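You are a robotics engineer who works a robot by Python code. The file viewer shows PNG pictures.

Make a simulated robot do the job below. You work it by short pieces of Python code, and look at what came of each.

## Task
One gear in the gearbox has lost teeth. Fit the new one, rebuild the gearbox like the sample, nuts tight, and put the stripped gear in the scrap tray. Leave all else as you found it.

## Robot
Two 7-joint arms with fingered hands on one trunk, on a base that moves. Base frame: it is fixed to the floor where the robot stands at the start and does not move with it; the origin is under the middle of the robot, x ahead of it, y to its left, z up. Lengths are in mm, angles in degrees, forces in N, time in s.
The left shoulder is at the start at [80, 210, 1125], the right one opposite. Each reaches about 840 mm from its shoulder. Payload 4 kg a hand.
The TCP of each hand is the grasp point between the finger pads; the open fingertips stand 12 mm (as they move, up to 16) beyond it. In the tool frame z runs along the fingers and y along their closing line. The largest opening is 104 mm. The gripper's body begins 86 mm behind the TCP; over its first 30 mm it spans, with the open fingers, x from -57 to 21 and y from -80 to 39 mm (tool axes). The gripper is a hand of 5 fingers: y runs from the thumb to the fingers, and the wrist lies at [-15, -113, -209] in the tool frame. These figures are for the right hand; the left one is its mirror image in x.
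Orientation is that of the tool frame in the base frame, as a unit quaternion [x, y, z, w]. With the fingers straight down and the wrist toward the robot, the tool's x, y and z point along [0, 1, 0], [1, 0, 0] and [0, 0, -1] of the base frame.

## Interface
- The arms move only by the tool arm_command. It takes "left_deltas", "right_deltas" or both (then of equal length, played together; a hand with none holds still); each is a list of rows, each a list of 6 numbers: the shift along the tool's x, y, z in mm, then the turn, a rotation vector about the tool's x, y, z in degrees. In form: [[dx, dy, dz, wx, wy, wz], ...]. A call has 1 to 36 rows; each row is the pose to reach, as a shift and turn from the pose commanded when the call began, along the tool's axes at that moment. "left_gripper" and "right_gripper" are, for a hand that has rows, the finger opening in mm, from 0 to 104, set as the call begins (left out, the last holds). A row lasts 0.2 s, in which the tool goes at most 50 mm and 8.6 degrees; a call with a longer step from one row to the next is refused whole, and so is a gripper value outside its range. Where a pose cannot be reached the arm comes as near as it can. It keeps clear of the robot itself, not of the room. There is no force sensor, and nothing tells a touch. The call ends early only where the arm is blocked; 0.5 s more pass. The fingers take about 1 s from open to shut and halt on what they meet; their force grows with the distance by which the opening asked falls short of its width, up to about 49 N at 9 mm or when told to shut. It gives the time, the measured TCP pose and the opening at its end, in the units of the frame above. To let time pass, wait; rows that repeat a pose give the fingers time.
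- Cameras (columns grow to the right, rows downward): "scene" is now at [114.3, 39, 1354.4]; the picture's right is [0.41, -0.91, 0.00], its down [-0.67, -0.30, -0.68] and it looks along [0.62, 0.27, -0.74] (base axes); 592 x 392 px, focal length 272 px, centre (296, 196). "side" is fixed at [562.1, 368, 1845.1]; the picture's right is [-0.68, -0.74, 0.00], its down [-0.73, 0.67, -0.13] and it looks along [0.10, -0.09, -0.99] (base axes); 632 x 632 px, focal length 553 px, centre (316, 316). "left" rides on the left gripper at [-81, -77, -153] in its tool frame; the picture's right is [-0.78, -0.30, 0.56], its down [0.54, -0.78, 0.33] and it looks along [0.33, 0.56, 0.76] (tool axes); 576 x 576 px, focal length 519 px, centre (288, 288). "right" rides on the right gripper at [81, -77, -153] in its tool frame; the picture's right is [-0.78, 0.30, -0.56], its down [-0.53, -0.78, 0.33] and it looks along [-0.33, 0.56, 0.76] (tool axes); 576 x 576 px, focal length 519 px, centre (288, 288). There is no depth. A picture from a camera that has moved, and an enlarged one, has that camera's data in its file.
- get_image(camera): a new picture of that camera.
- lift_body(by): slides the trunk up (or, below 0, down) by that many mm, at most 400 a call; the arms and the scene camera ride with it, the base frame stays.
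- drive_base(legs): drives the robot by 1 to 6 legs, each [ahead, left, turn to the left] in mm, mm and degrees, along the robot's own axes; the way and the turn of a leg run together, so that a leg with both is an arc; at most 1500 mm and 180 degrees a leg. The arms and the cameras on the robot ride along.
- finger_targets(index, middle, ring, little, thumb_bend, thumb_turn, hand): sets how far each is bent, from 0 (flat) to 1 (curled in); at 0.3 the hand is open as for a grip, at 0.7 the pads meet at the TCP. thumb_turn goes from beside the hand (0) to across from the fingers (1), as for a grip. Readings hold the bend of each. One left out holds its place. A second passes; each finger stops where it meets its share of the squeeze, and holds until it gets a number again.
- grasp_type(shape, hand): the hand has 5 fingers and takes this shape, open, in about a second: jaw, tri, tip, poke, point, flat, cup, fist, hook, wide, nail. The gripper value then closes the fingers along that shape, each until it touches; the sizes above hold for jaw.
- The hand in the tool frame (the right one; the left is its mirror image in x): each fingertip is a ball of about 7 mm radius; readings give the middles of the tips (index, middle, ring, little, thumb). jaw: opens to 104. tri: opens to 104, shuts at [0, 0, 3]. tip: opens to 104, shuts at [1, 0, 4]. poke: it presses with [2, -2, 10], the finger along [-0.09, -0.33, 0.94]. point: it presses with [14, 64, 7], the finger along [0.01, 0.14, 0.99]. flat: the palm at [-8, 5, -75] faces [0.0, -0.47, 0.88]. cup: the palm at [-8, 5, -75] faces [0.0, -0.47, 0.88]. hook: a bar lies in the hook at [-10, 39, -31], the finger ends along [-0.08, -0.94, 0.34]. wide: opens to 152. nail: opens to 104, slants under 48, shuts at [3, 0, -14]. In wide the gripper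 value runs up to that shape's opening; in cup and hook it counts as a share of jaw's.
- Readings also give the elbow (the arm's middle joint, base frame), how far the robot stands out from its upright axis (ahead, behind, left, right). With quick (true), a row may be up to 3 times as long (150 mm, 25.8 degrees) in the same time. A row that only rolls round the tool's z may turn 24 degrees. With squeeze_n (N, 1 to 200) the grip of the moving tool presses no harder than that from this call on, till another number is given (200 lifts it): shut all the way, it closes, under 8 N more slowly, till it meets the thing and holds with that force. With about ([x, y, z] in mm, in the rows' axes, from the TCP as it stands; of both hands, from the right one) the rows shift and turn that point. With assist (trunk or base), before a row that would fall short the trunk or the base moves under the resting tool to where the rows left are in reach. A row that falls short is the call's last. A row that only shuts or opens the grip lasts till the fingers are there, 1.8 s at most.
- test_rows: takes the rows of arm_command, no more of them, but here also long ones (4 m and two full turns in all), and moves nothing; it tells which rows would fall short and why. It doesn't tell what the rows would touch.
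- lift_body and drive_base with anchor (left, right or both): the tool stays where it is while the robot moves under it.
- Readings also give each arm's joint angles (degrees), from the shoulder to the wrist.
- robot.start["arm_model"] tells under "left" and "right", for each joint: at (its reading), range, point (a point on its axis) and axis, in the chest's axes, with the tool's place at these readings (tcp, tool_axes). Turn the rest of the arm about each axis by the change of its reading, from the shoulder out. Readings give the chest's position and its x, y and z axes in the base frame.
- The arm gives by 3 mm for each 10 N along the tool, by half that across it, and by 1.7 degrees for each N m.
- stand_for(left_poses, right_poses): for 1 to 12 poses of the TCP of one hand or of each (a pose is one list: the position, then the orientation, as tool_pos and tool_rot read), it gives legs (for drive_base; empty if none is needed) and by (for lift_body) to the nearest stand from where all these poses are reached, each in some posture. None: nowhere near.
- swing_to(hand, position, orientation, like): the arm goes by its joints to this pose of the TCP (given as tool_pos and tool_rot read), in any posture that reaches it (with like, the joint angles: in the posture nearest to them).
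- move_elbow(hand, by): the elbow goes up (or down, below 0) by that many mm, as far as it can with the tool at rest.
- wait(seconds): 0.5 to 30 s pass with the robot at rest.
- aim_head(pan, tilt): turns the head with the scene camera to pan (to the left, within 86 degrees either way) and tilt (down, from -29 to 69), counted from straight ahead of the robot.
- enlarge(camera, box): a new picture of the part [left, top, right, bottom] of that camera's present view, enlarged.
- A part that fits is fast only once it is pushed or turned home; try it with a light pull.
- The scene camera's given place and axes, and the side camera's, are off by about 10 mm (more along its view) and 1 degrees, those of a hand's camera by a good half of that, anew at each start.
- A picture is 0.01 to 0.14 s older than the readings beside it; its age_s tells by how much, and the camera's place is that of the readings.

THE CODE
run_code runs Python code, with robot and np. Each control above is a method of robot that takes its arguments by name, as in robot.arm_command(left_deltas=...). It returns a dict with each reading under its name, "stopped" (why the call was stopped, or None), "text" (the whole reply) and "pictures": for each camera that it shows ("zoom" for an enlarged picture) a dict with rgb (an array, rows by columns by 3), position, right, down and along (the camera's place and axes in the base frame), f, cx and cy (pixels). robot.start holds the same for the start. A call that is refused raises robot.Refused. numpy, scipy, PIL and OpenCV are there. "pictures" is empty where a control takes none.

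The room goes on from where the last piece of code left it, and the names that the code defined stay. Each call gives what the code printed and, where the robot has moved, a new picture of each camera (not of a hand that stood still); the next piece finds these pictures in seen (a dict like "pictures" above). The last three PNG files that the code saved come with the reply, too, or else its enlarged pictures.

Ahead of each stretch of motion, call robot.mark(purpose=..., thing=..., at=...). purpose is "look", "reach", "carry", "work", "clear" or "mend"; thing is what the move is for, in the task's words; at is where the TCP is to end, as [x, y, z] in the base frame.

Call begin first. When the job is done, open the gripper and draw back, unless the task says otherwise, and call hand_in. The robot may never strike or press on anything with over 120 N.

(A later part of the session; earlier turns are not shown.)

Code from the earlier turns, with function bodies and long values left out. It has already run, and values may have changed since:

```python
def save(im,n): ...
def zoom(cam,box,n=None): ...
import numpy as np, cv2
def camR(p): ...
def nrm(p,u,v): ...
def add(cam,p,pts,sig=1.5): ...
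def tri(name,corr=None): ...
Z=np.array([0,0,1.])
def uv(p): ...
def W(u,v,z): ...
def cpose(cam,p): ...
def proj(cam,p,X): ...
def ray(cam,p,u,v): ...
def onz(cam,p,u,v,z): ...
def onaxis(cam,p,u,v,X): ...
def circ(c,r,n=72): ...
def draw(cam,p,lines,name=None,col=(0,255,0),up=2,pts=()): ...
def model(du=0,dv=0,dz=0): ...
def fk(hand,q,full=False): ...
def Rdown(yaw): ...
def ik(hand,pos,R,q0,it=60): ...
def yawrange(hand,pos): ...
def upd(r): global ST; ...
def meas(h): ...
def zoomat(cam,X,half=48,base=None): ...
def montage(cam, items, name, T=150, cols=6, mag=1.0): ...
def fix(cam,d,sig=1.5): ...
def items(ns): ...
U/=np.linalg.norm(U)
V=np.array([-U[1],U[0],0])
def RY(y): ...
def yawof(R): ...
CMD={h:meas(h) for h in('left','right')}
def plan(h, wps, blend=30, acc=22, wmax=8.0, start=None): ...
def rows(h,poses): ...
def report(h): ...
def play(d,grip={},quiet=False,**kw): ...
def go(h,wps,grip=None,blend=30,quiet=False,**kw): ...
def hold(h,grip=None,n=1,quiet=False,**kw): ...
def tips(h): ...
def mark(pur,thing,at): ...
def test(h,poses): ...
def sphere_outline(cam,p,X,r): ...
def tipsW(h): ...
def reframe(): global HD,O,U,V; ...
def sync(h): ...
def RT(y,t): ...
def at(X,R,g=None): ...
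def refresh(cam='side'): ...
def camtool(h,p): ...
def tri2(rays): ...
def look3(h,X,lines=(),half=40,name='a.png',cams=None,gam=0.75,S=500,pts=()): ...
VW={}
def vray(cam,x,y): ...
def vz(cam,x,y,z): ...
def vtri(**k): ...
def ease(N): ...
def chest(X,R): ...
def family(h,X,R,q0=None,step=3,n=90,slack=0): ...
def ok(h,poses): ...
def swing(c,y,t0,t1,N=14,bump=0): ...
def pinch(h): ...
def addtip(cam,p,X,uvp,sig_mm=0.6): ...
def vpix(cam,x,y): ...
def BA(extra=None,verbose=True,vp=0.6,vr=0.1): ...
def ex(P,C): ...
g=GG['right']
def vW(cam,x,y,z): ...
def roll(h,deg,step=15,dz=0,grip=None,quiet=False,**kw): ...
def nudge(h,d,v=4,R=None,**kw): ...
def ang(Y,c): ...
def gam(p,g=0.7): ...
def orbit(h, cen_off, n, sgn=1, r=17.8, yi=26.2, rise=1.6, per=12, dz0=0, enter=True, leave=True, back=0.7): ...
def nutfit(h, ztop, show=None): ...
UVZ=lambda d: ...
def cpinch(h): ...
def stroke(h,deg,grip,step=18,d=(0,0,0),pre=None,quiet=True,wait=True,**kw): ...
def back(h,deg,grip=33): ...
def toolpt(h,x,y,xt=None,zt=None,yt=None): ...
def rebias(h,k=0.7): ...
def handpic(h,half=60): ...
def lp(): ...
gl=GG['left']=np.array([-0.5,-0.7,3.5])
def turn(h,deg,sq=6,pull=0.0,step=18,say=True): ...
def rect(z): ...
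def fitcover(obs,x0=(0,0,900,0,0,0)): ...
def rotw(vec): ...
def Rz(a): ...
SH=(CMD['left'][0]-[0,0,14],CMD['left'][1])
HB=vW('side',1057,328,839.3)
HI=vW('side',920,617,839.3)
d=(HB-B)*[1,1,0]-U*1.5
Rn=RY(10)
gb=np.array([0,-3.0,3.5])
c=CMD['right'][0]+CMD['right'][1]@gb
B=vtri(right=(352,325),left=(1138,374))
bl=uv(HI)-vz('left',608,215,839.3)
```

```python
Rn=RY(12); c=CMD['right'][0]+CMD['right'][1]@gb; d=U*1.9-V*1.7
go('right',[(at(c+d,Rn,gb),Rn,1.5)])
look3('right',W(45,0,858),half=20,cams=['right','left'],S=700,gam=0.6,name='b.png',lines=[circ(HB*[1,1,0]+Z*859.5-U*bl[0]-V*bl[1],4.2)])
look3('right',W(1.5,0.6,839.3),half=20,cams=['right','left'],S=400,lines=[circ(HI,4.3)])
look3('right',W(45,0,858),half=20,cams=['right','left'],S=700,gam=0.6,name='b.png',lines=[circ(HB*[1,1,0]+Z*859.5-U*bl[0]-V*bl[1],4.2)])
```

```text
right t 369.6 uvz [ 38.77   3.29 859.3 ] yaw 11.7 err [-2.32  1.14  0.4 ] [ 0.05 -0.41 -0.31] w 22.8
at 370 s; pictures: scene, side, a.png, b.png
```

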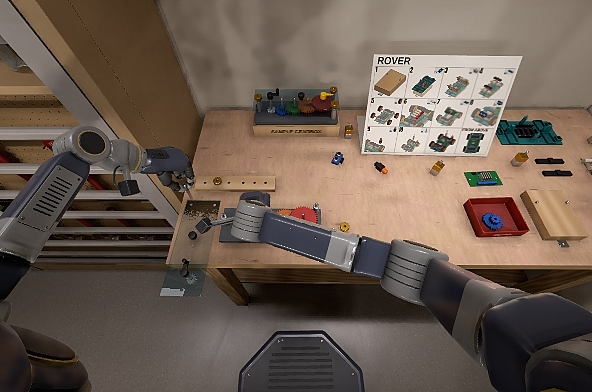

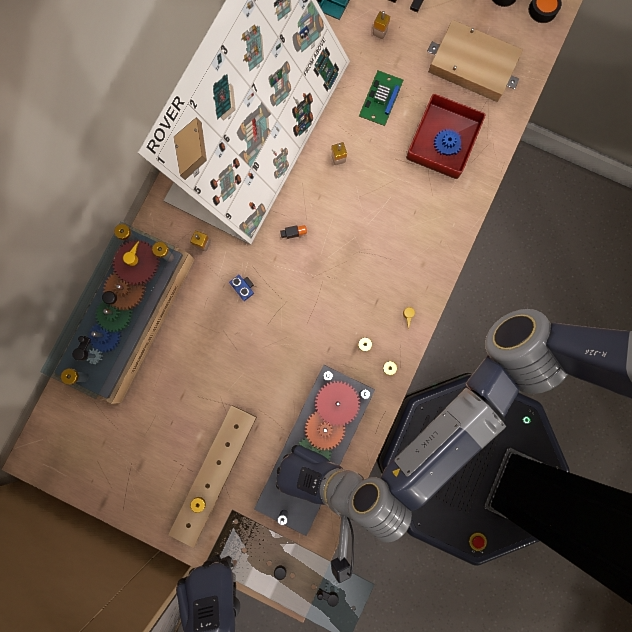

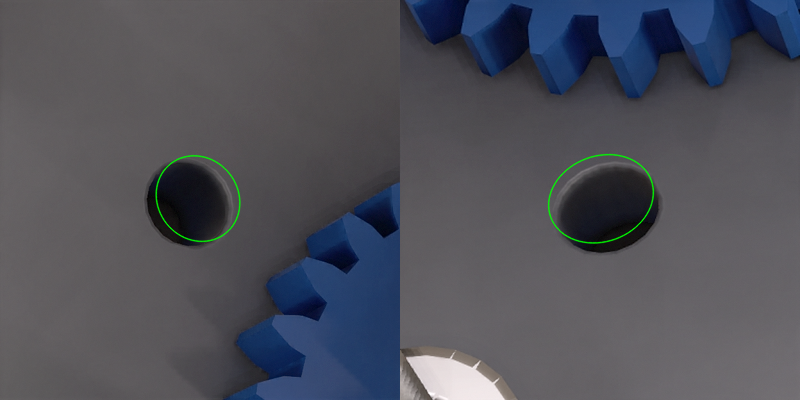

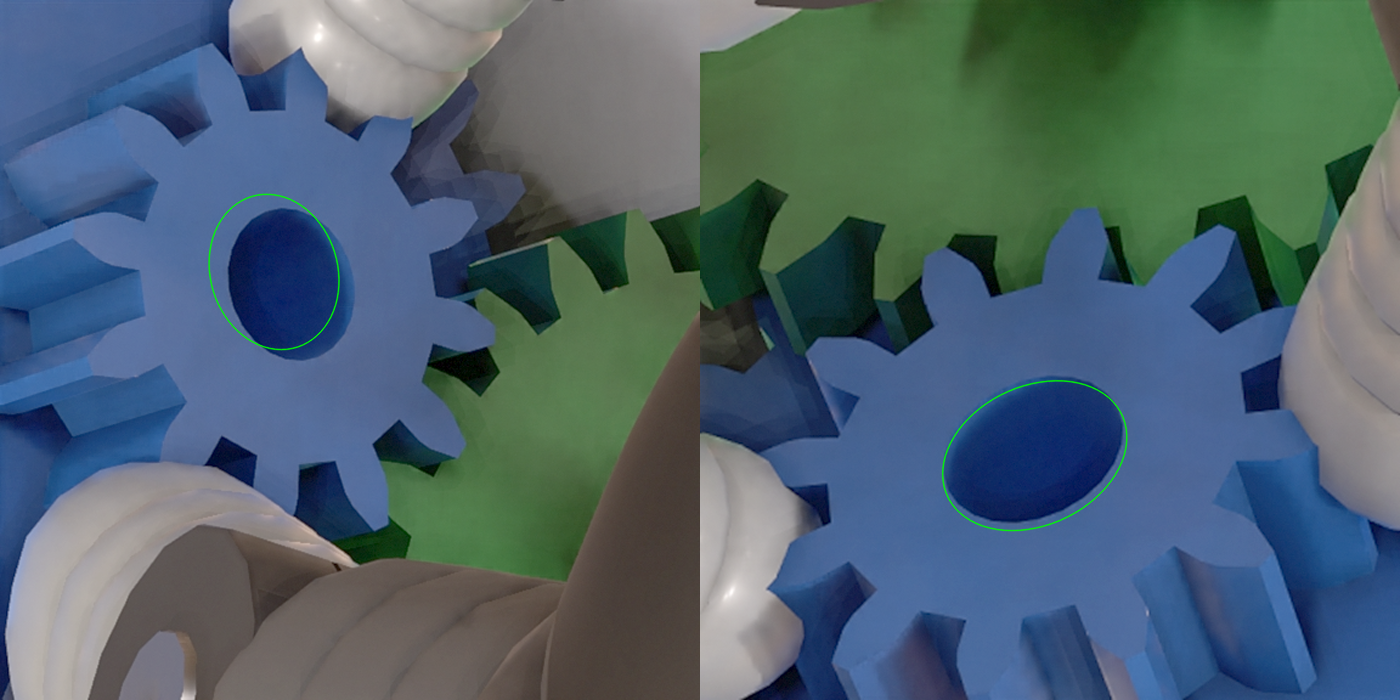

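```python
Rw=RY(55); tgt=at(W(303,-6,888),Rw)
mark('clear','new gear',tgt)
hold('right',40)
ps=plan('right',[(CMD['right'][0]+Z*30,CMD['right'][1],14),(CMD['right'][0]+Z*88,CMD['right'][1],28),(at(W(290,-6,945),Rw),Rw,40),(tgt,Rw,20)],blend=[8,26,28])
for p,Rr in ps: print(uv(p+Rr@g).round(0),end=' ')
t=ok('right',ps); print(len(ps),t)
if 'every' in t:
    play({'right':ps})
    look3('right',W(39.5,0.5,858),half=36,cams=['left','scene','side'],lines=[circ(HB*[1,1,0]+Z*859.5,4.2)],S=600,gam=0.6)
```

```text
right t 371.1 uvz [ 39.05   3.72 857.6 ] yaw 11.7 err [-2.05  1.57 -1.3 ] [ 0.05 -0.41 -0.31] w 40.1
[ 41.   1. 867.] [ 41.   1. 881.] [ 41.   1. 898.] [ 41.   1. 924.] [ 52.   1. 941.] [ 87.  -0. 944.] [125.  -1. 944.] [163.  -2. 944.] [201.  -4. 944.] [239.  -5. 945.] [274.  -6. 943.] [289.  -6. 934.] [296.  -6. 919.] [300.  -6. 900.] [303.  -6. 888.] 15 every row is in reach
right t 374.5 uvz [302.71  -5.63 891.9 ] yaw 54.9 err [-0.05 -0.16  0.4 ] [ 0.09 -0.31 -0.11] w 40.1
at 374 s; pictures: scene, right, side, a.png
```

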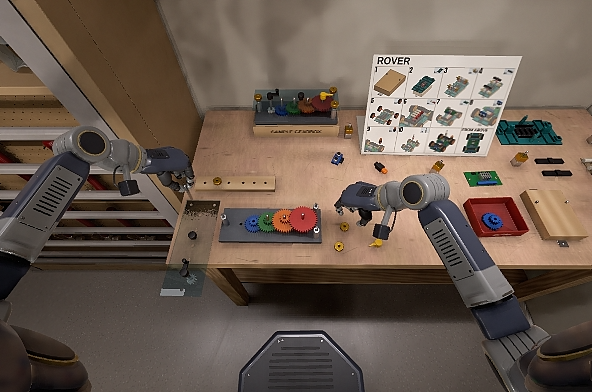

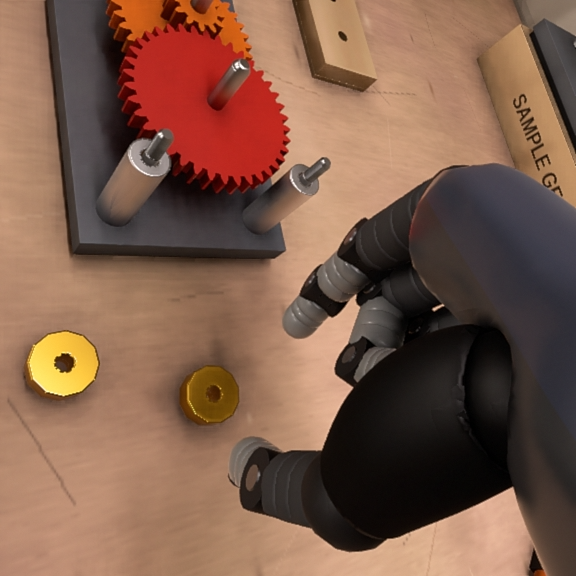

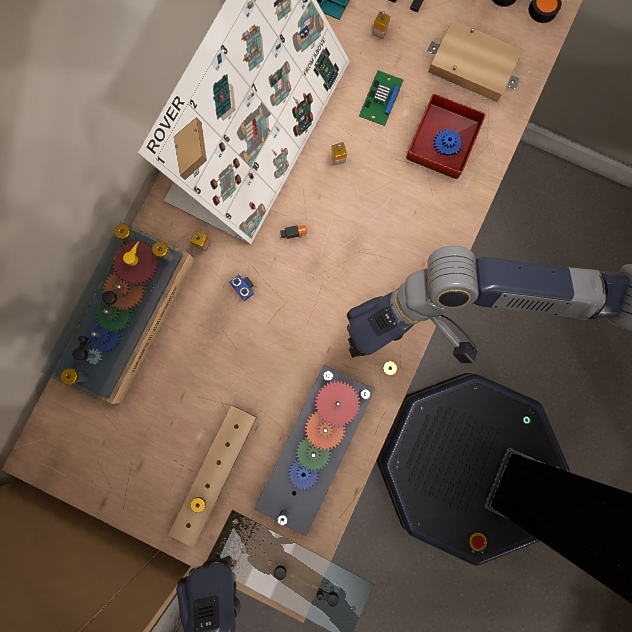

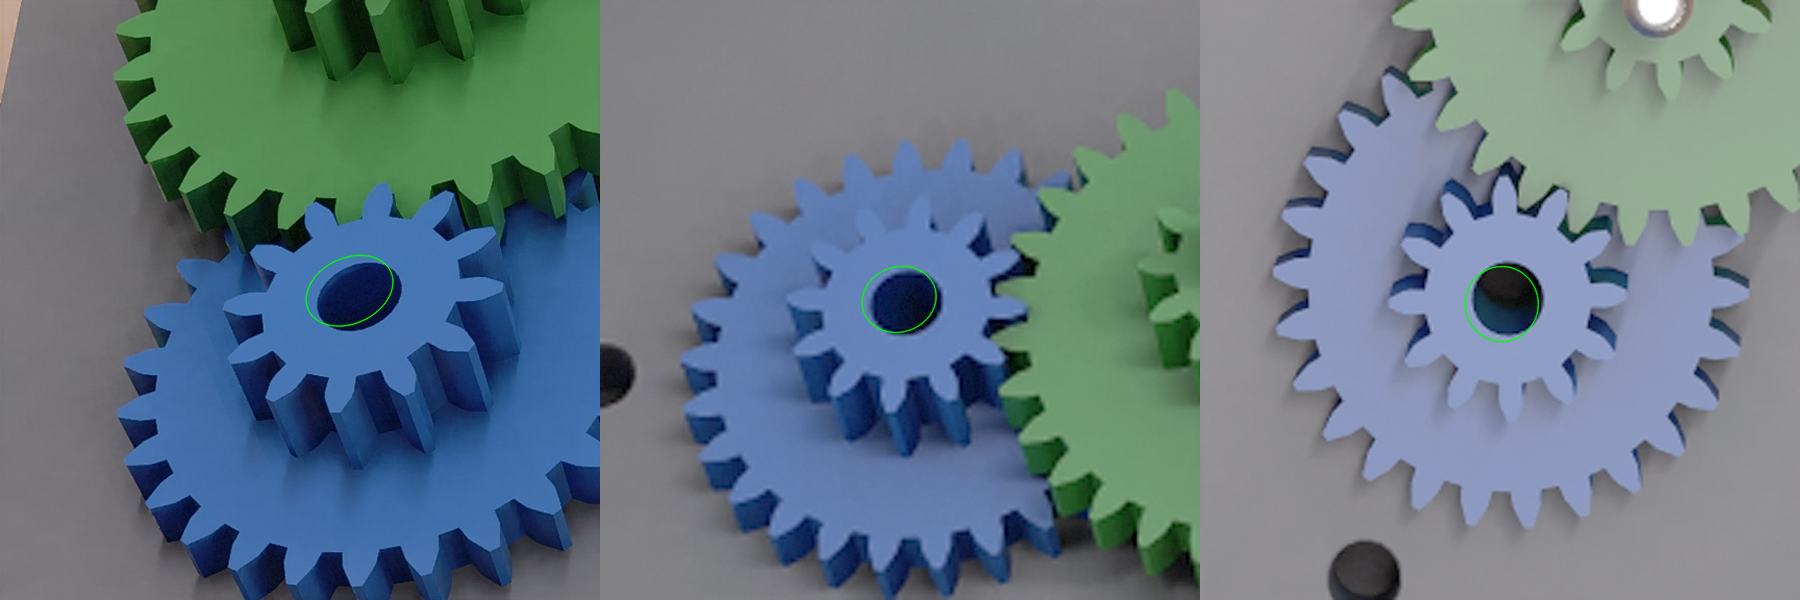

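```python
BORE=vW('side',1508,298,859.5); print(uv(BORE),uv(SH[0]),yawof(SH[1]))
R=SH[1]; tgt=at(BORE*[1,1,0]+Z*924,R,gl)
mark('carry','shaft of the new gear',at(HB*[1,1,0]+Z*884,R,gl))
ps=plan('left',[(at(BORE*[1,1,0]+Z*962,R,gl),R,34),(tgt,R,12)],blend=18)
for p,Rr in ps: print(uv(p+Rr@gl).round(0),end=' ')
t=ok('left',ps); print(len(ps),t)
if 'every' in t:
    play({'left':ps})
    print(uv(pinch('left')),tips('left'))
    look3('left',BORE+Z*28,half=50,cams=['left','scene','side'],lines=[np.array([BORE,BORE+Z*70])],S=600,gam=0.6)
```

```text
[ 40.43   0.16 859.5 ] [ 40.93   0.79 888.6 ] -45.0
[-108.   41.  960.] [-79.  33. 961.] [-50.  25. 961.] [-20.  17. 961.] [ 10.   8. 962.] [ 33.   2. 960.] [ 39.   1. 953.] [ 40.   0. 944.] [ 40.   0. 933.] [ 40.   0. 924.] 10 every row is in reach
left t 377.3 uvz [ 39.05   1.25 927.4 ] yaw -45.2 err [-1.53  0.25 -0.1 ] [ 0.22  0.05 -0.16] w 2.1
[ 38.9    0.42 923.9 ] [[ -1.9   6.9   2.9]
 [  7.7  -1.1 -57.1]
 [  0.7 -11.6   3.5]]
at 377 s; pictures: scene, left, side, a.png
```

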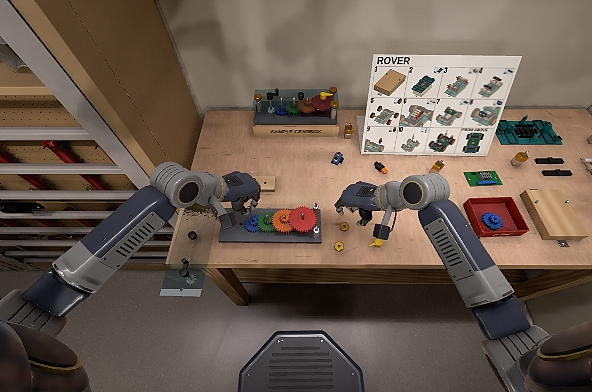

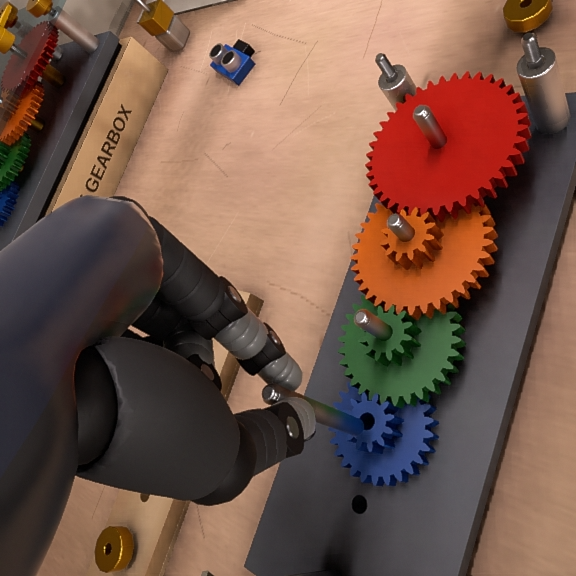

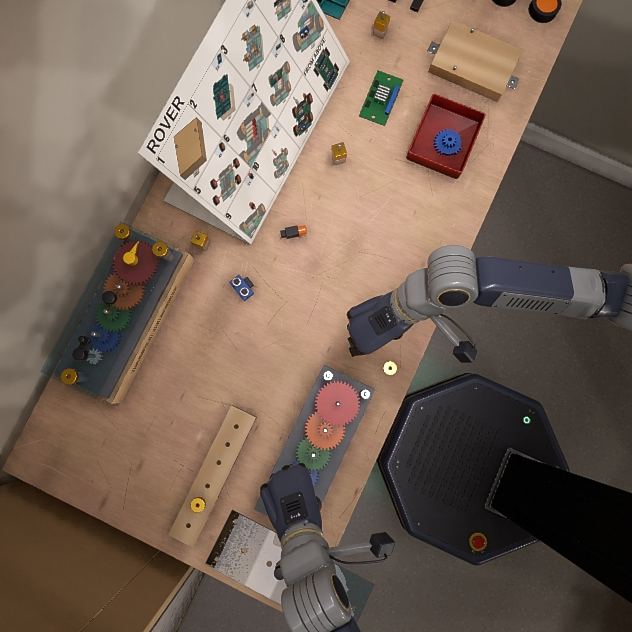

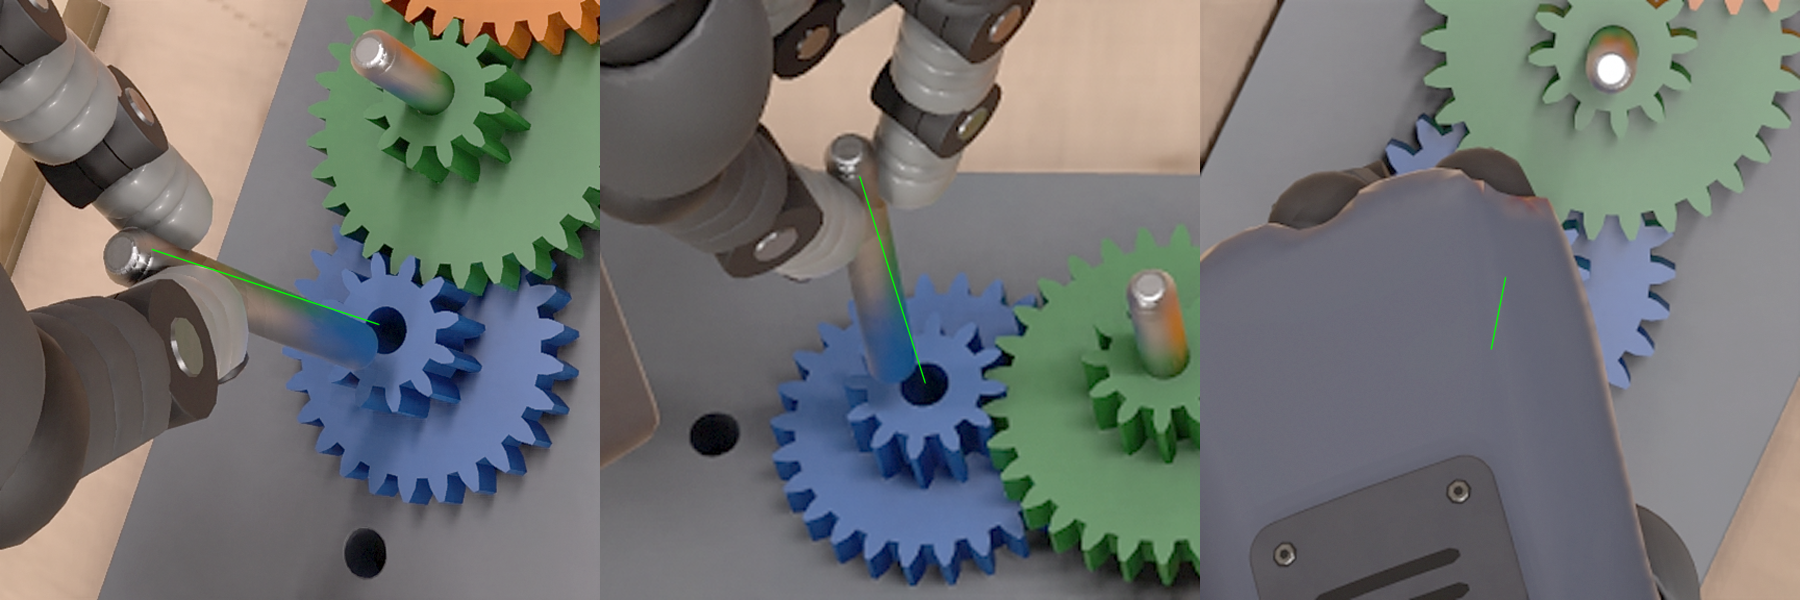

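```python
top=vtri(left=(123,257),scene=(848,152)); print(vz('left',123,257,932.6),vz('scene',848,152,932.6))
b0=vtri(left=(384,331),scene=(925,384)); print(vz('left',384,331,859.5),vz('scene',925,384,859.5))
look3('left',BORE+Z*8,half=20,cams=['left','scene'],S=700,gam=0.6)
p=robot.get_image(camera='right')['pictures']['right']; print(proj('right',p,BORE))
```

```text
tri [ 38.04   4.78 929.04] [0.04, 0.04]
[ 38.17   2.06 932.6 ] [ 38.85   2.71 932.6 ]
tri [ 39.57   1.78 854.86] [0.47, 0.47]
[ 39.7   -1.12 859.5 ] [ 40.41  -0.03 859.5 ]
[[ 156.85 -103.29]]
at 377 s; pictures: a.png
```

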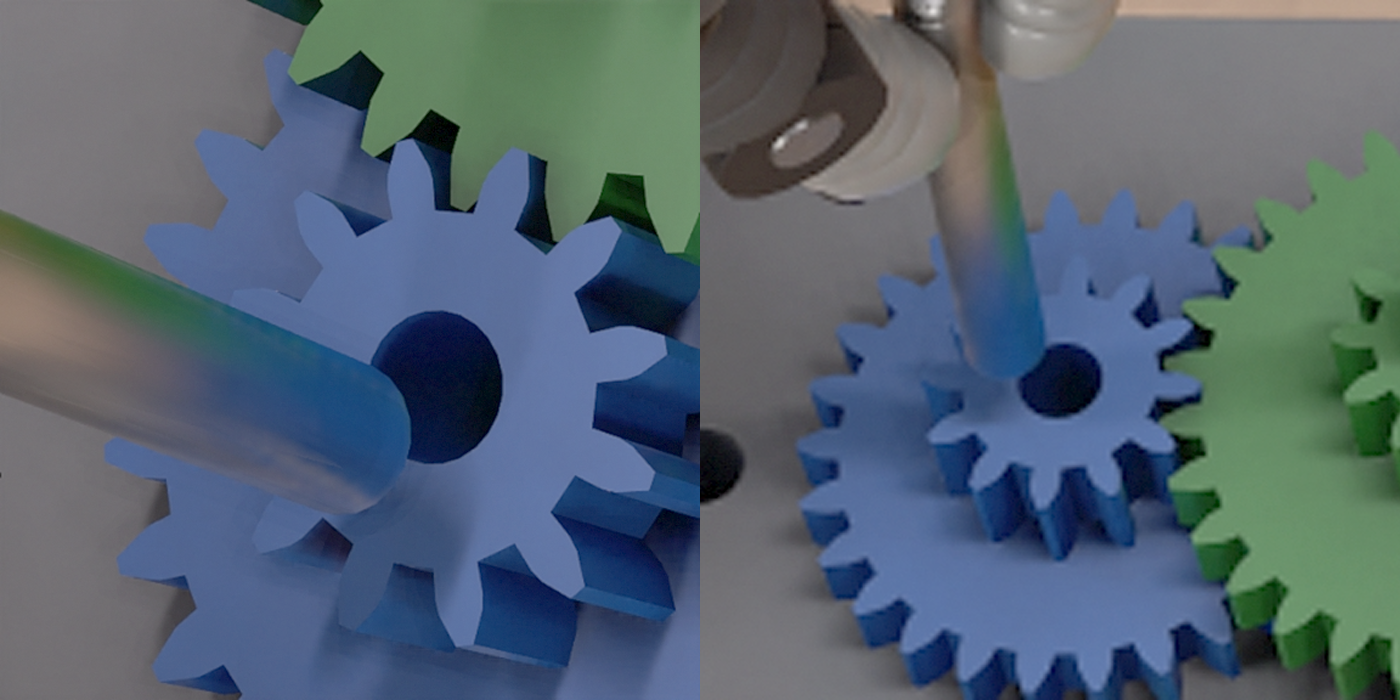

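```python
bL=vz('left',436,387,859.5); bS=vz('scene',1060,379,859.5)
for z in (864,866,868,870):
    print(z,(vz('left',343,438,z)-bL)[:2],(vz('scene',1004,342,z)-bS)[:2])
print(bL,bS, vray('left',343,438)[1]@np.array([U,V,Z]).T, vray('scene',1004,342)[1]@np.array([U,V,Z]).T)
```

```text
864 [-4.21  2.03] [-4.96  1.7 ]
866 [-4.12  0.97] [-4.56  0.67]
868 [-4.04 -0.09] [-4.15 -0.35]
870 [-3.95 -1.14] [-3.75 -1.37]
[ 39.92  -1.42 859.5 ] [ 40.2    0.05 859.5 ] [-0.04  0.47 -0.88] [-0.18  0.45 -0.88]
at 377 s; pictures: none, as the robot has not moved
```

```python
def rotabout(h,Xw,Rw,d):
    # world point Xw given in measured space; apply the same relative move to the command pose
    Xm,Rm=meas(h); Xc,Rc=CMD[h]; piv=Xc+(Xw-Xm)
    return piv+Rw@(Xc-piv)+d, Rw@Rc
tip=BORE+U*-4.1+V*-0.2+Z*8.5
p,R=rotabout('left',tip,rotw([2.3,-2.2,0]),U*3.8+V*0.3-Z*4)
go('left',[(p,R,3)])
print(uv(pinch('left')))
look3('left',BORE+Z*38,half=45,cams=['left','scene'],S=600,gam=0.6,name='b.png')
V1=dict(VW)
look3('left',BORE+Z*6,half=18,cams=['left','scene'],S=700,gam=0.6)
```

```text
left t 378.0 uvz [ 39.56  -0.45 924.4 ] yaw -45.3 err [-2.53  0.63  0.84] [-0.16 -0.16 -0.26] w 2.1
[ 39.56  -1.17 920.87]
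at 378 s; pictures: scene, left, side, b.png, a.png
```

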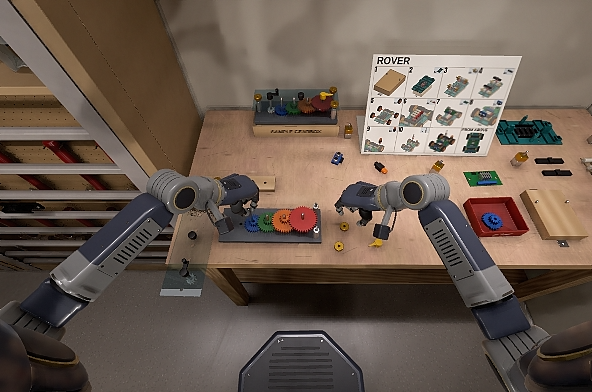

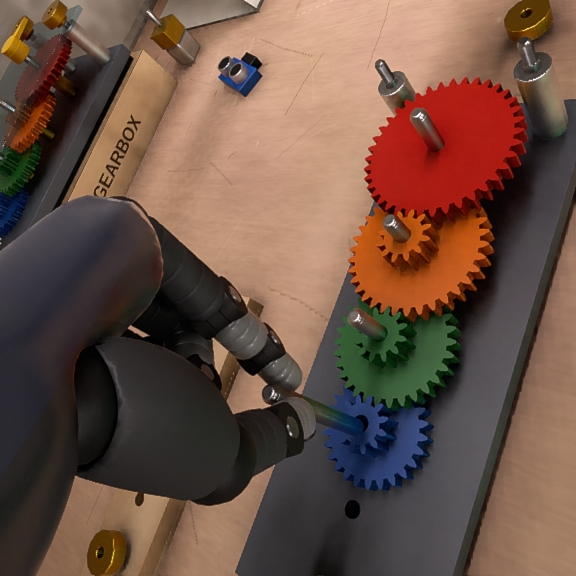

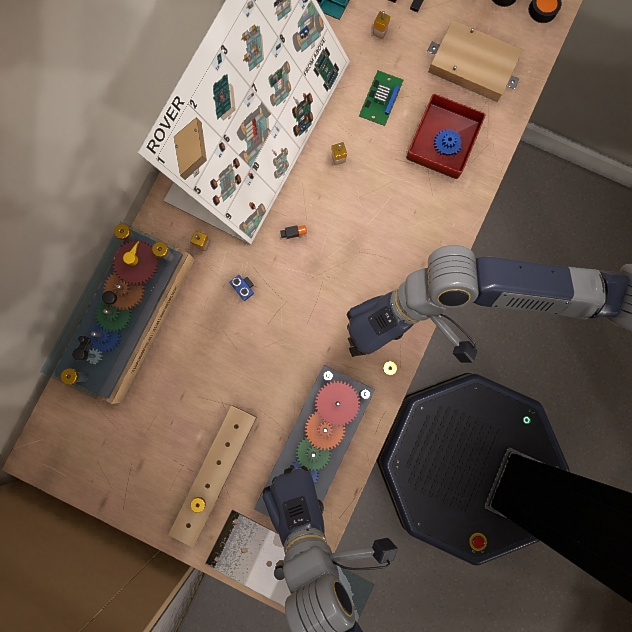

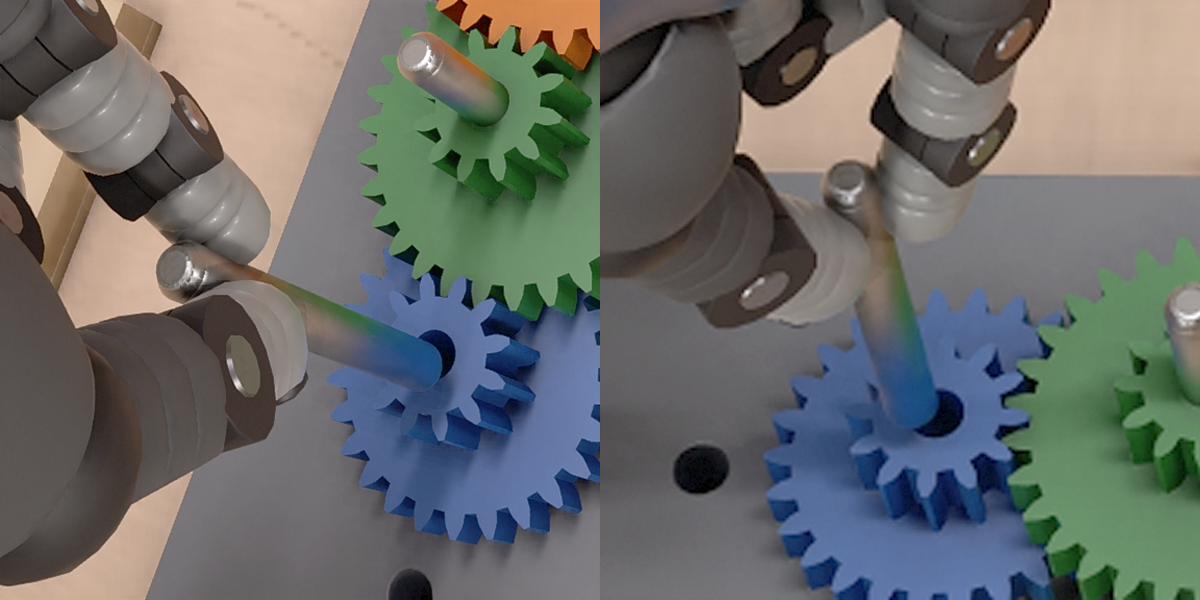

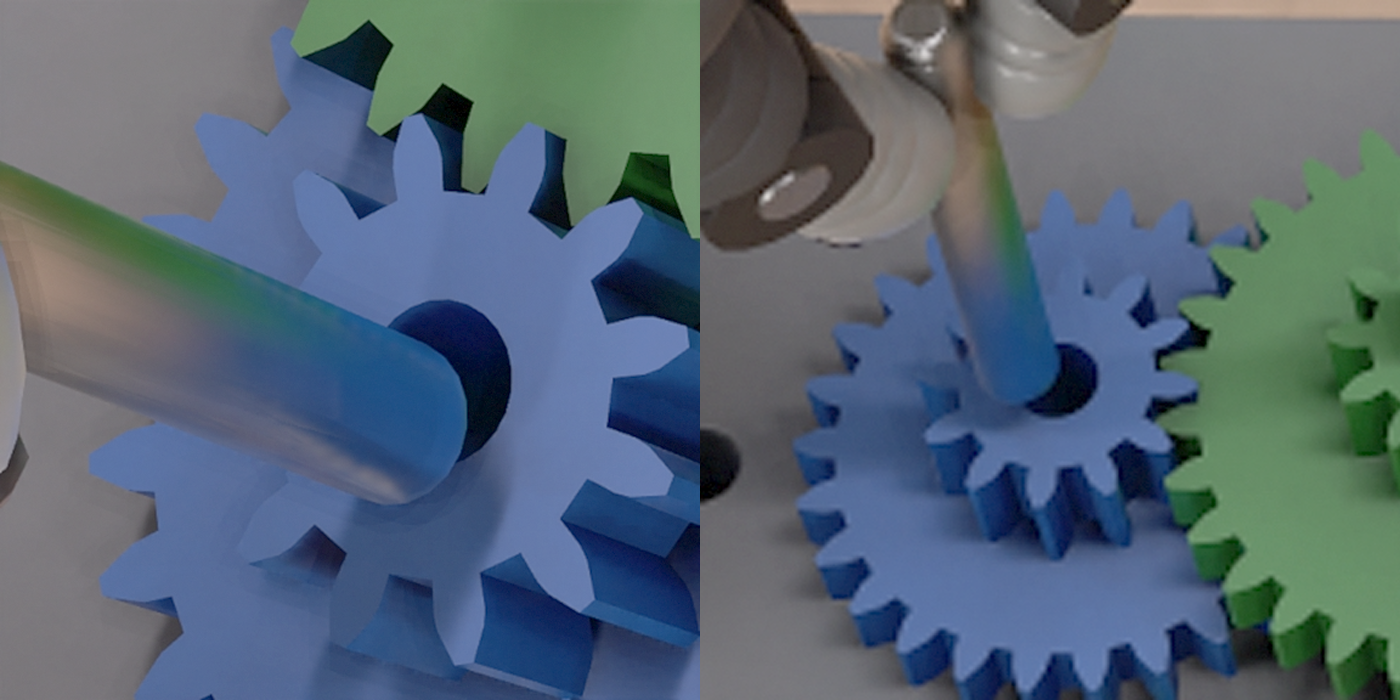

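```python
bL=vz('left',441,381,859.5); bS=vz('scene',1057,379,859.5)
for z in (862,863,864,865,866):
    print(z,(vz('left',396,422,z)-bL)[:2],(vz('scene',1019,367,z)-bS)[:2])
V2=dict(VW); VW.update(V1)
print('top',(vz('left',176,269,929.2)-bL)[:2],(vz('scene',846,179,929.2)-bS)[:2])
print('green top',vz('left',417,56,892.7),vz('scene',1189,300,892.7),'green foot',vz('left',483,100,868.5))
```

```text
862 [-2.67  0.2 ] [-3.34  0.01]
863 [-2.66 -0.37] [-3.14 -0.49]
864 [-2.66 -0.94] [-2.95 -1.  ]
865 [-2.65 -1.51] [-2.75 -1.51]
866 [-2.65 -2.08] [-2.55 -2.02]
top [-2.36  0.  ] [-2.46  0.37]
green top [ 81.19  -0.94 892.7 ] [ 80.98   1.29 892.7 ] green foot [ 81.99   0.03 868.5 ]
at 378 s; pictures: none, as the robot has not moved
```

```python
nudge('left',U*2.6+V*0.9-Z*2,v=2)
print(uv(pinch('left')))
look3('left',BORE+Z*6,half=18,cams=['left','scene'],S=700,gam=0.6)
```

```text
left t 378.6 uvz [ 42.54  -1.08 922.2 ] yaw -45.3 err [-2.15 -0.9   0.64] [-0.3  -0.07 -0.26] w 2.1
[ 42.54  -1.8  918.67]
at 379 s; pictures: scene, side, a.png
```

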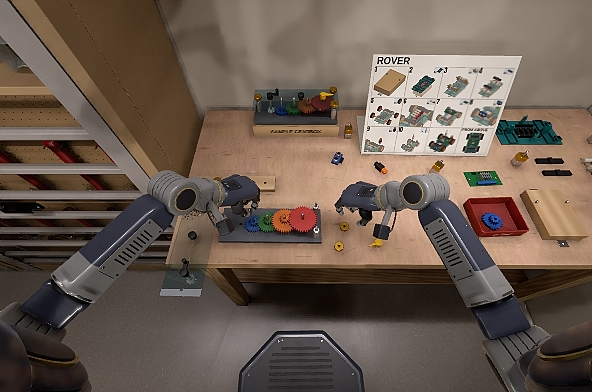

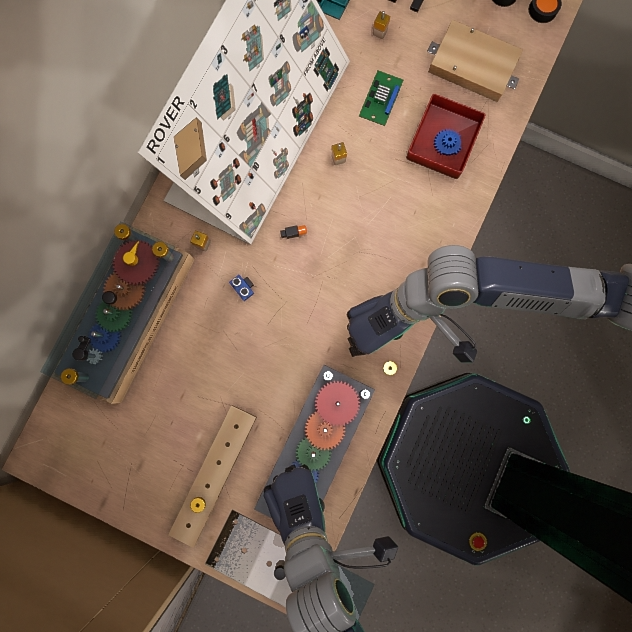

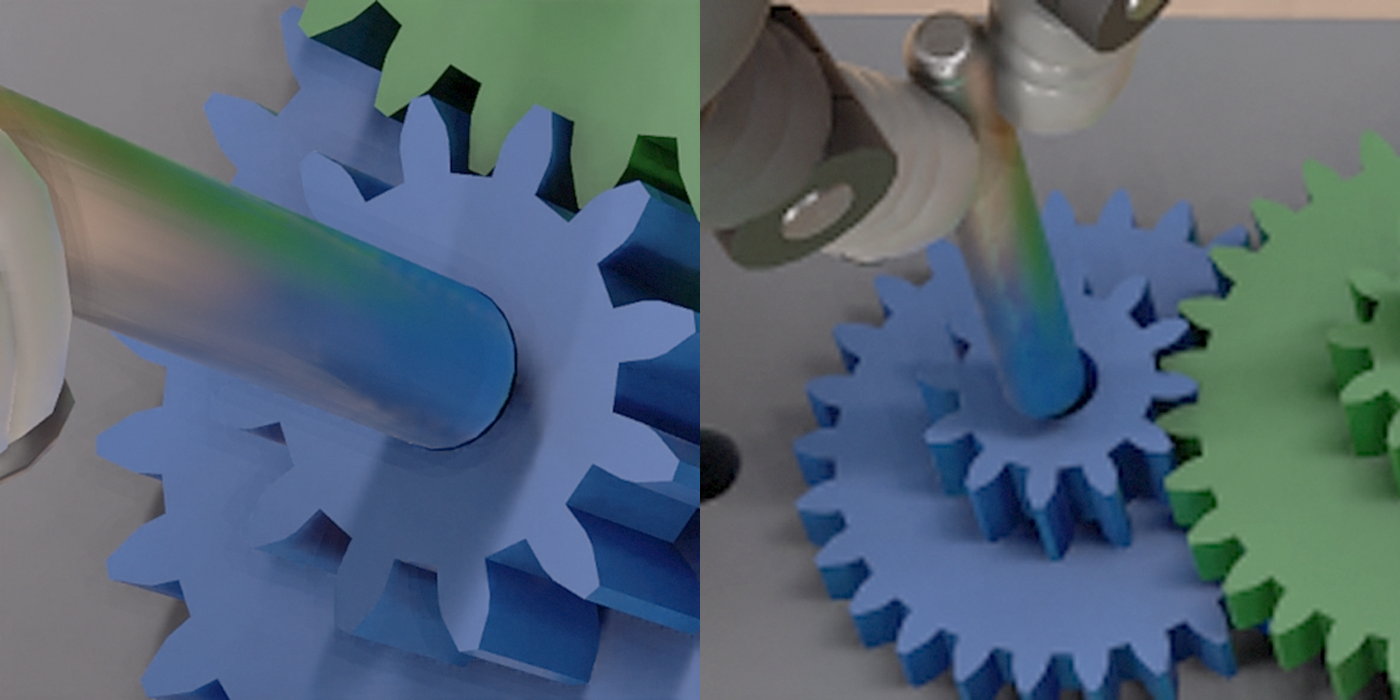

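```python
mark('work','shaft of the new gear',at(HB*[1,1,0]+Z*884,CMD['left'][1],gl))
p0,R0=CMD['left']
play({'left':[(p0+V*1.5-Z*0.5,R0),(p0+V*1.6-Z*2.5,R0),(p0+V*1.6-Z*5,R0),(p0+V*1.6-Z*8,R0),(p0+V*1.6-Z*11,R0)]})
print(uv(pinch('left')),tips('left'))
look3('left',BORE+Z*25,half=36,cams=['left','scene'],S=700,gam=0.6)
```

```text
left t 380.1 uvz [ 44.09   0.68 911.9 ] yaw -45.3 err [-0.61 -0.74  1.34] [-0.3  -0.07 -0.26] w 0.0
[ 44.08  -0.04 908.37] [[ -2.2   4.9   5.5]
 [  9.   -4.3 -48.1]
 [ -0.3  -6.9   3.4]]
at 380 s; pictures: scene, left, side, a.png
```

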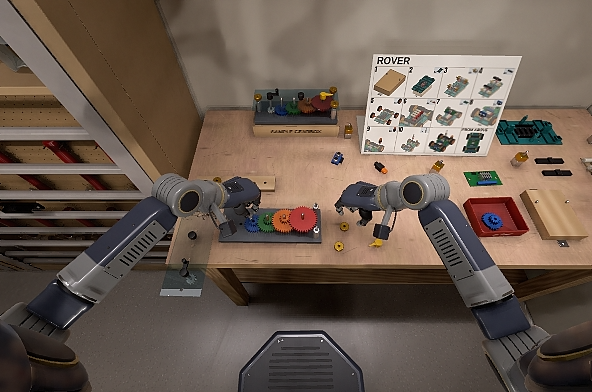

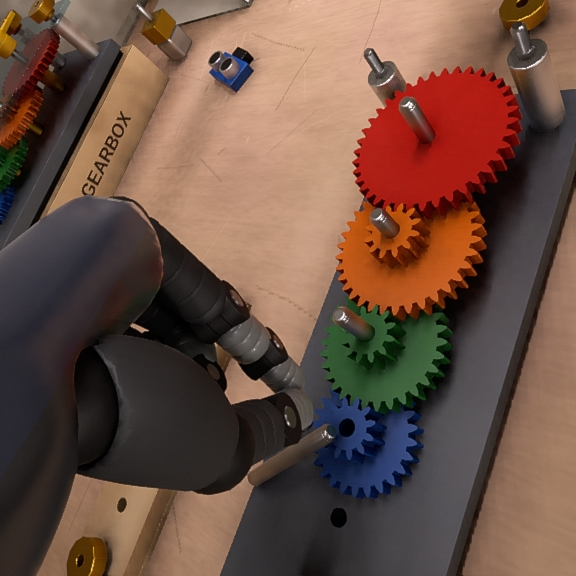

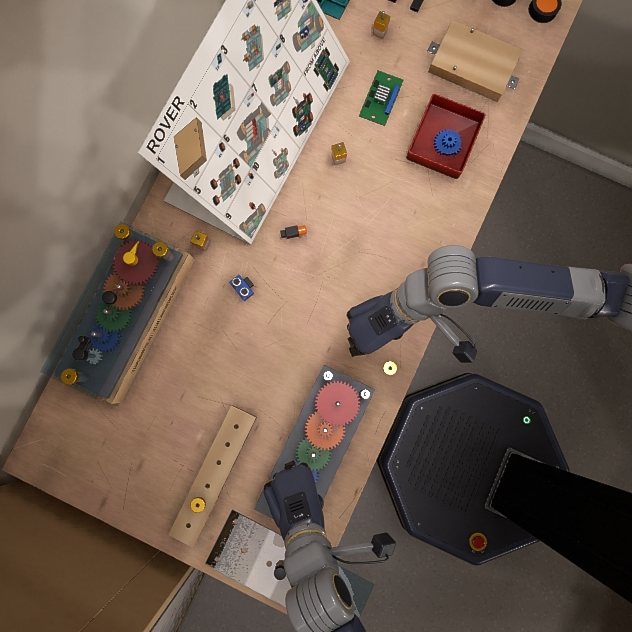

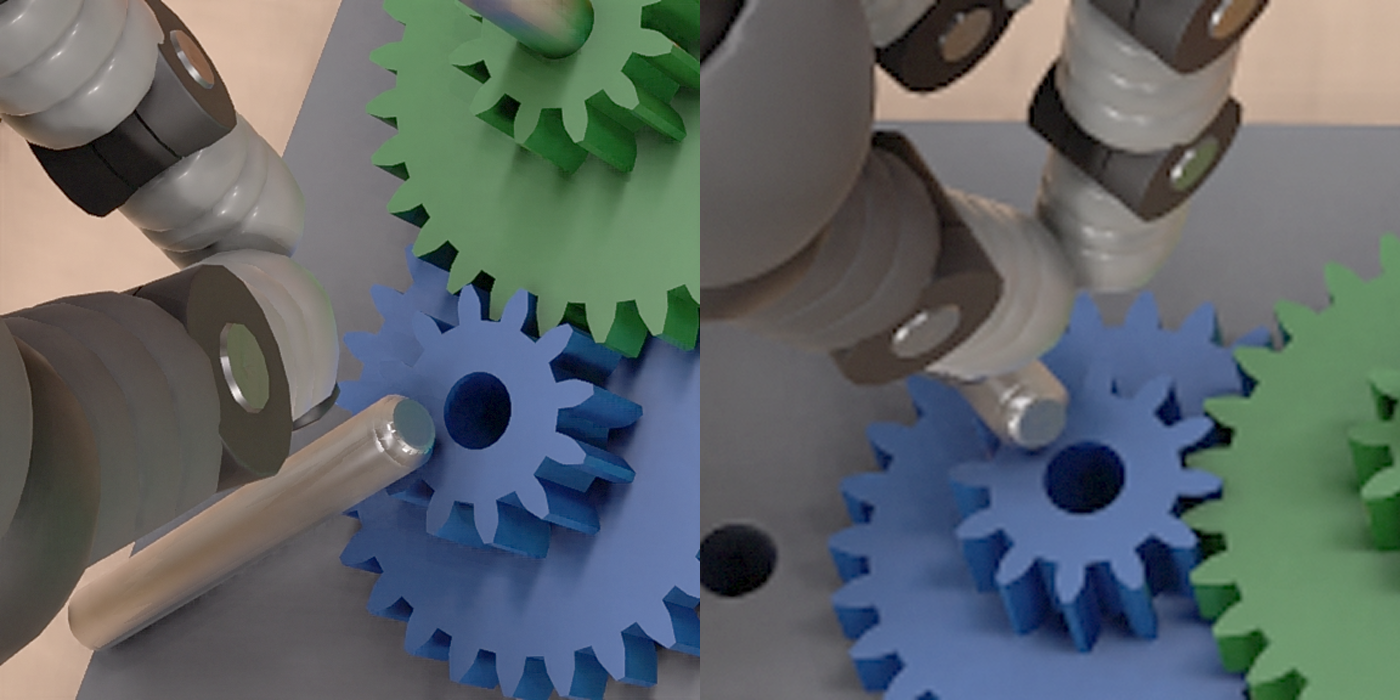

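```python
look3('left',W(25,25,855),half=65,cams=['left','scene','side'],S=600,gam=0.6)
r=robot.get_image(camera='left'); print(r.get('time_s'))
```

```text
None
at 380 s; pictures: a.png
```

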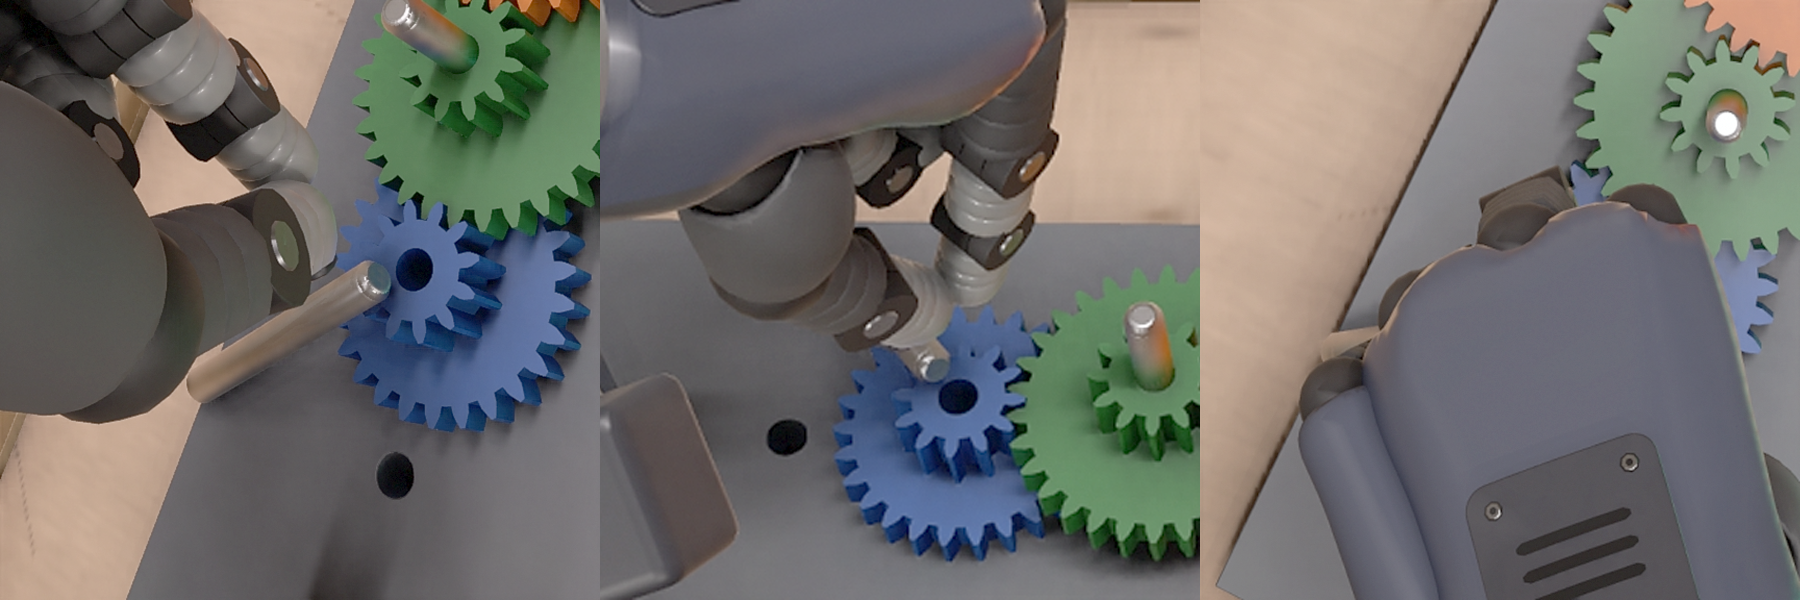

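```python
E1=vtri(left=(375,282),scene=(934,369))
for z in (860,862,864,866,868): print(z,vz('left',375,282,z),vz('scene',934,369,z))
E2=vtri(left=(200,386),side=(1326,347))
look3('left',W(5,45,845),half=30,cams=['left','side'],S=700,gam=0.6,lines=[rect(839.3)+U*1.5+V*0.5])
```

```text
tri [ 34.58   5.87 860.13] [0.16, 0.16]
860 [ 34.5    6.12 860.  ] [ 34.65   5.78 860.  ]
862 [ 34.57   4.86 862.  ] [ 35.05   4.75 862.  ]
864 [ 34.64   3.61 864.  ] [ 35.46   3.72 864.  ]
866 [ 34.71   2.35 866.  ] [ 35.86   2.69 866.  ]
868 [ 34.78   1.1  868.  ] [ 36.26   1.66 868.  ]
tri [ -2.02  53.45 839.34] [0.6, 0.6]
at 380 s; pictures: a.png
```

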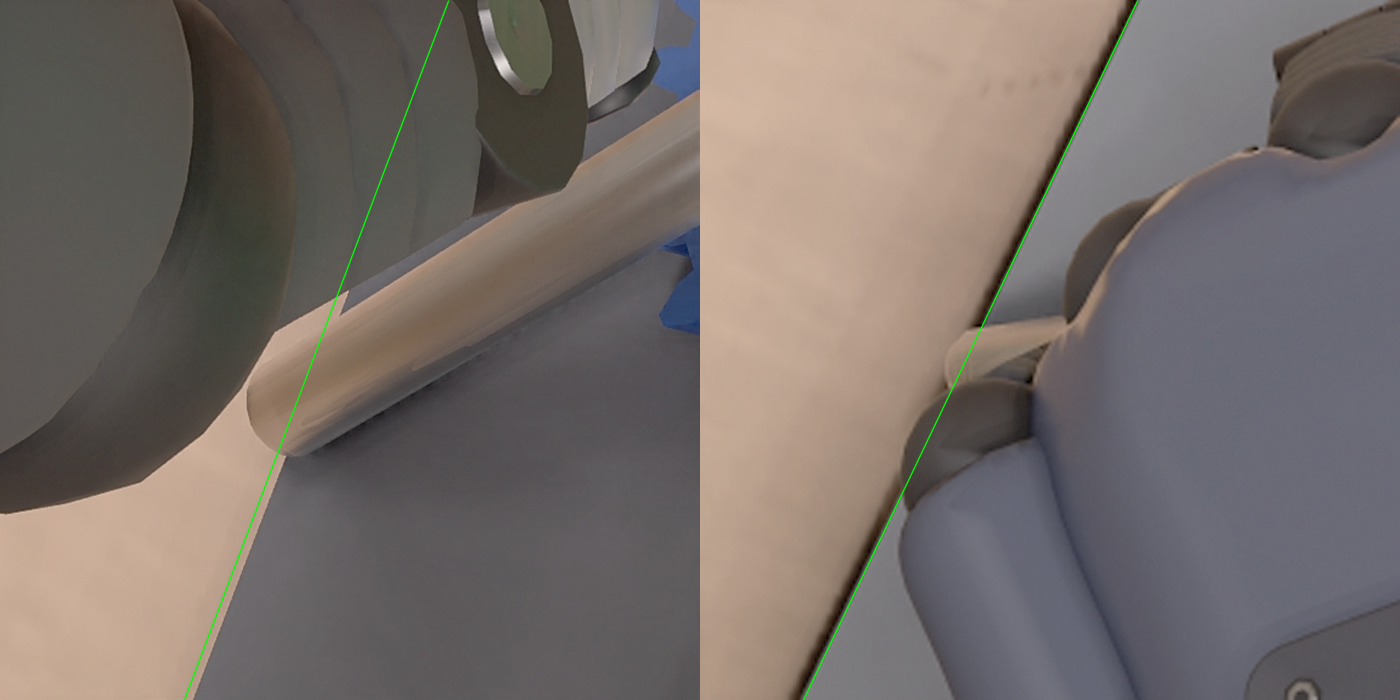

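```python
E2=vW('side',952,358,842.6); print(uv(E2), vz('left',277,415,842.9)+[0.7,1.3,0])
E1=W(35.5,4.0,864.5); s=(E2-E1); print(np.linalg.norm(s)); s/=np.linalg.norm(s); su=UVZ(s); az=np.degrees(np.arctan2(su[1],su[0])); print(su,az,np.degrees(np.arcsin(su[2])))
PK=E1+s*19; Rk=RT(az-180,25); print(uv(PK),'shaft in tool',Rk.T@s)
for n,X in dict(green=W(81.5,0.4,892.7),greenpin=W(68,0.4,868.5),A=W(-38.9,0.6,898),pin=W(40.4,0.2,859.5)).items(): print(n,(Rk.T@(X-at(PK,Rk,gl))).round(1))
pre=at(PK-Rk[:,2]*26,Rk,gl)
ps=plan('left',[(pre,Rk,20),(at(PK,Rk,gl),Rk,20)]); print(ok('left',ps))
for yaw in (-45,-30,-15):
    Ri=RT(yaw,-45)
    ps2=plan('left',[(at(PK+Z*75,Rk,gl),Rk,50),(at(W(40,0,925),Ri,gl),Ri,50),(at(W(40,0,880),Ri,gl),Ri,50)],start=(at(PK,Rk,gl),Rk))
    print(yaw,len(ps+ps2),test('left',ps+ps2)[:400], uv(at(W(40,0,890),Ri,gl)+Ri@[15,-113,-209]))
look3('left',W(18,28,855),half=50,cams=['left','scene','side'],S=600,gam=0.6,lines=[np.array([E1,E2])],pts=[PK])
```

```text
[ -0.92  53.81 842.6 ] [ -1.84  52.48 842.9 ]
65.47526311135103
[-0.56  0.76 -0.33] 126.17526444584274 -19.540765977607176
[ 24.93  18.45 858.14] shaft in tool [0.71 0.   0.7 ]
green [-29.4  34.3 -48.1]
greenpin [-32.4  23.4 -22.8]
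A [ 37.4 -62.8 -22.8]
pin [-21.6   1.   -7.8]
every row is in reach
-45 20 every row is in reach
left fingertips at the last pose, as now bent (base frame): [[480.0, 480.0, 880.0], [490.0, 525.0, 909.0], [493.0, 543.0, 904.0], [498.0, 554.0, 900.0], [470.0, 488.0, 880.0]] [-153.41   34.59 1029.3 ]
-30 20 every row is in reach
left fingertips at the last pose, as now bent (base frame): [[481.0, 482.0, 880.0], [479.0, 528.0, 909.0], [478.0, 545.0, 904.0], [479.0, 557.0, 900.0], [470.0, 486.0, 880.0]] [-155.77  -16.64 1029.3 ]
-15 21 every row is in reach
left fingertips at the last pose, as now bent (base frame): [[482.0, 483.0, 880.0], [468.0, 527.0, 909.0], [462.0, 544.0, 904.0], [461.0, 556.0, 900.0], [469.0, 485.0, 880.0]] [-144.79  -66.75 1029.3 ]
at 380 s; pictures: scene, side, a.png
```

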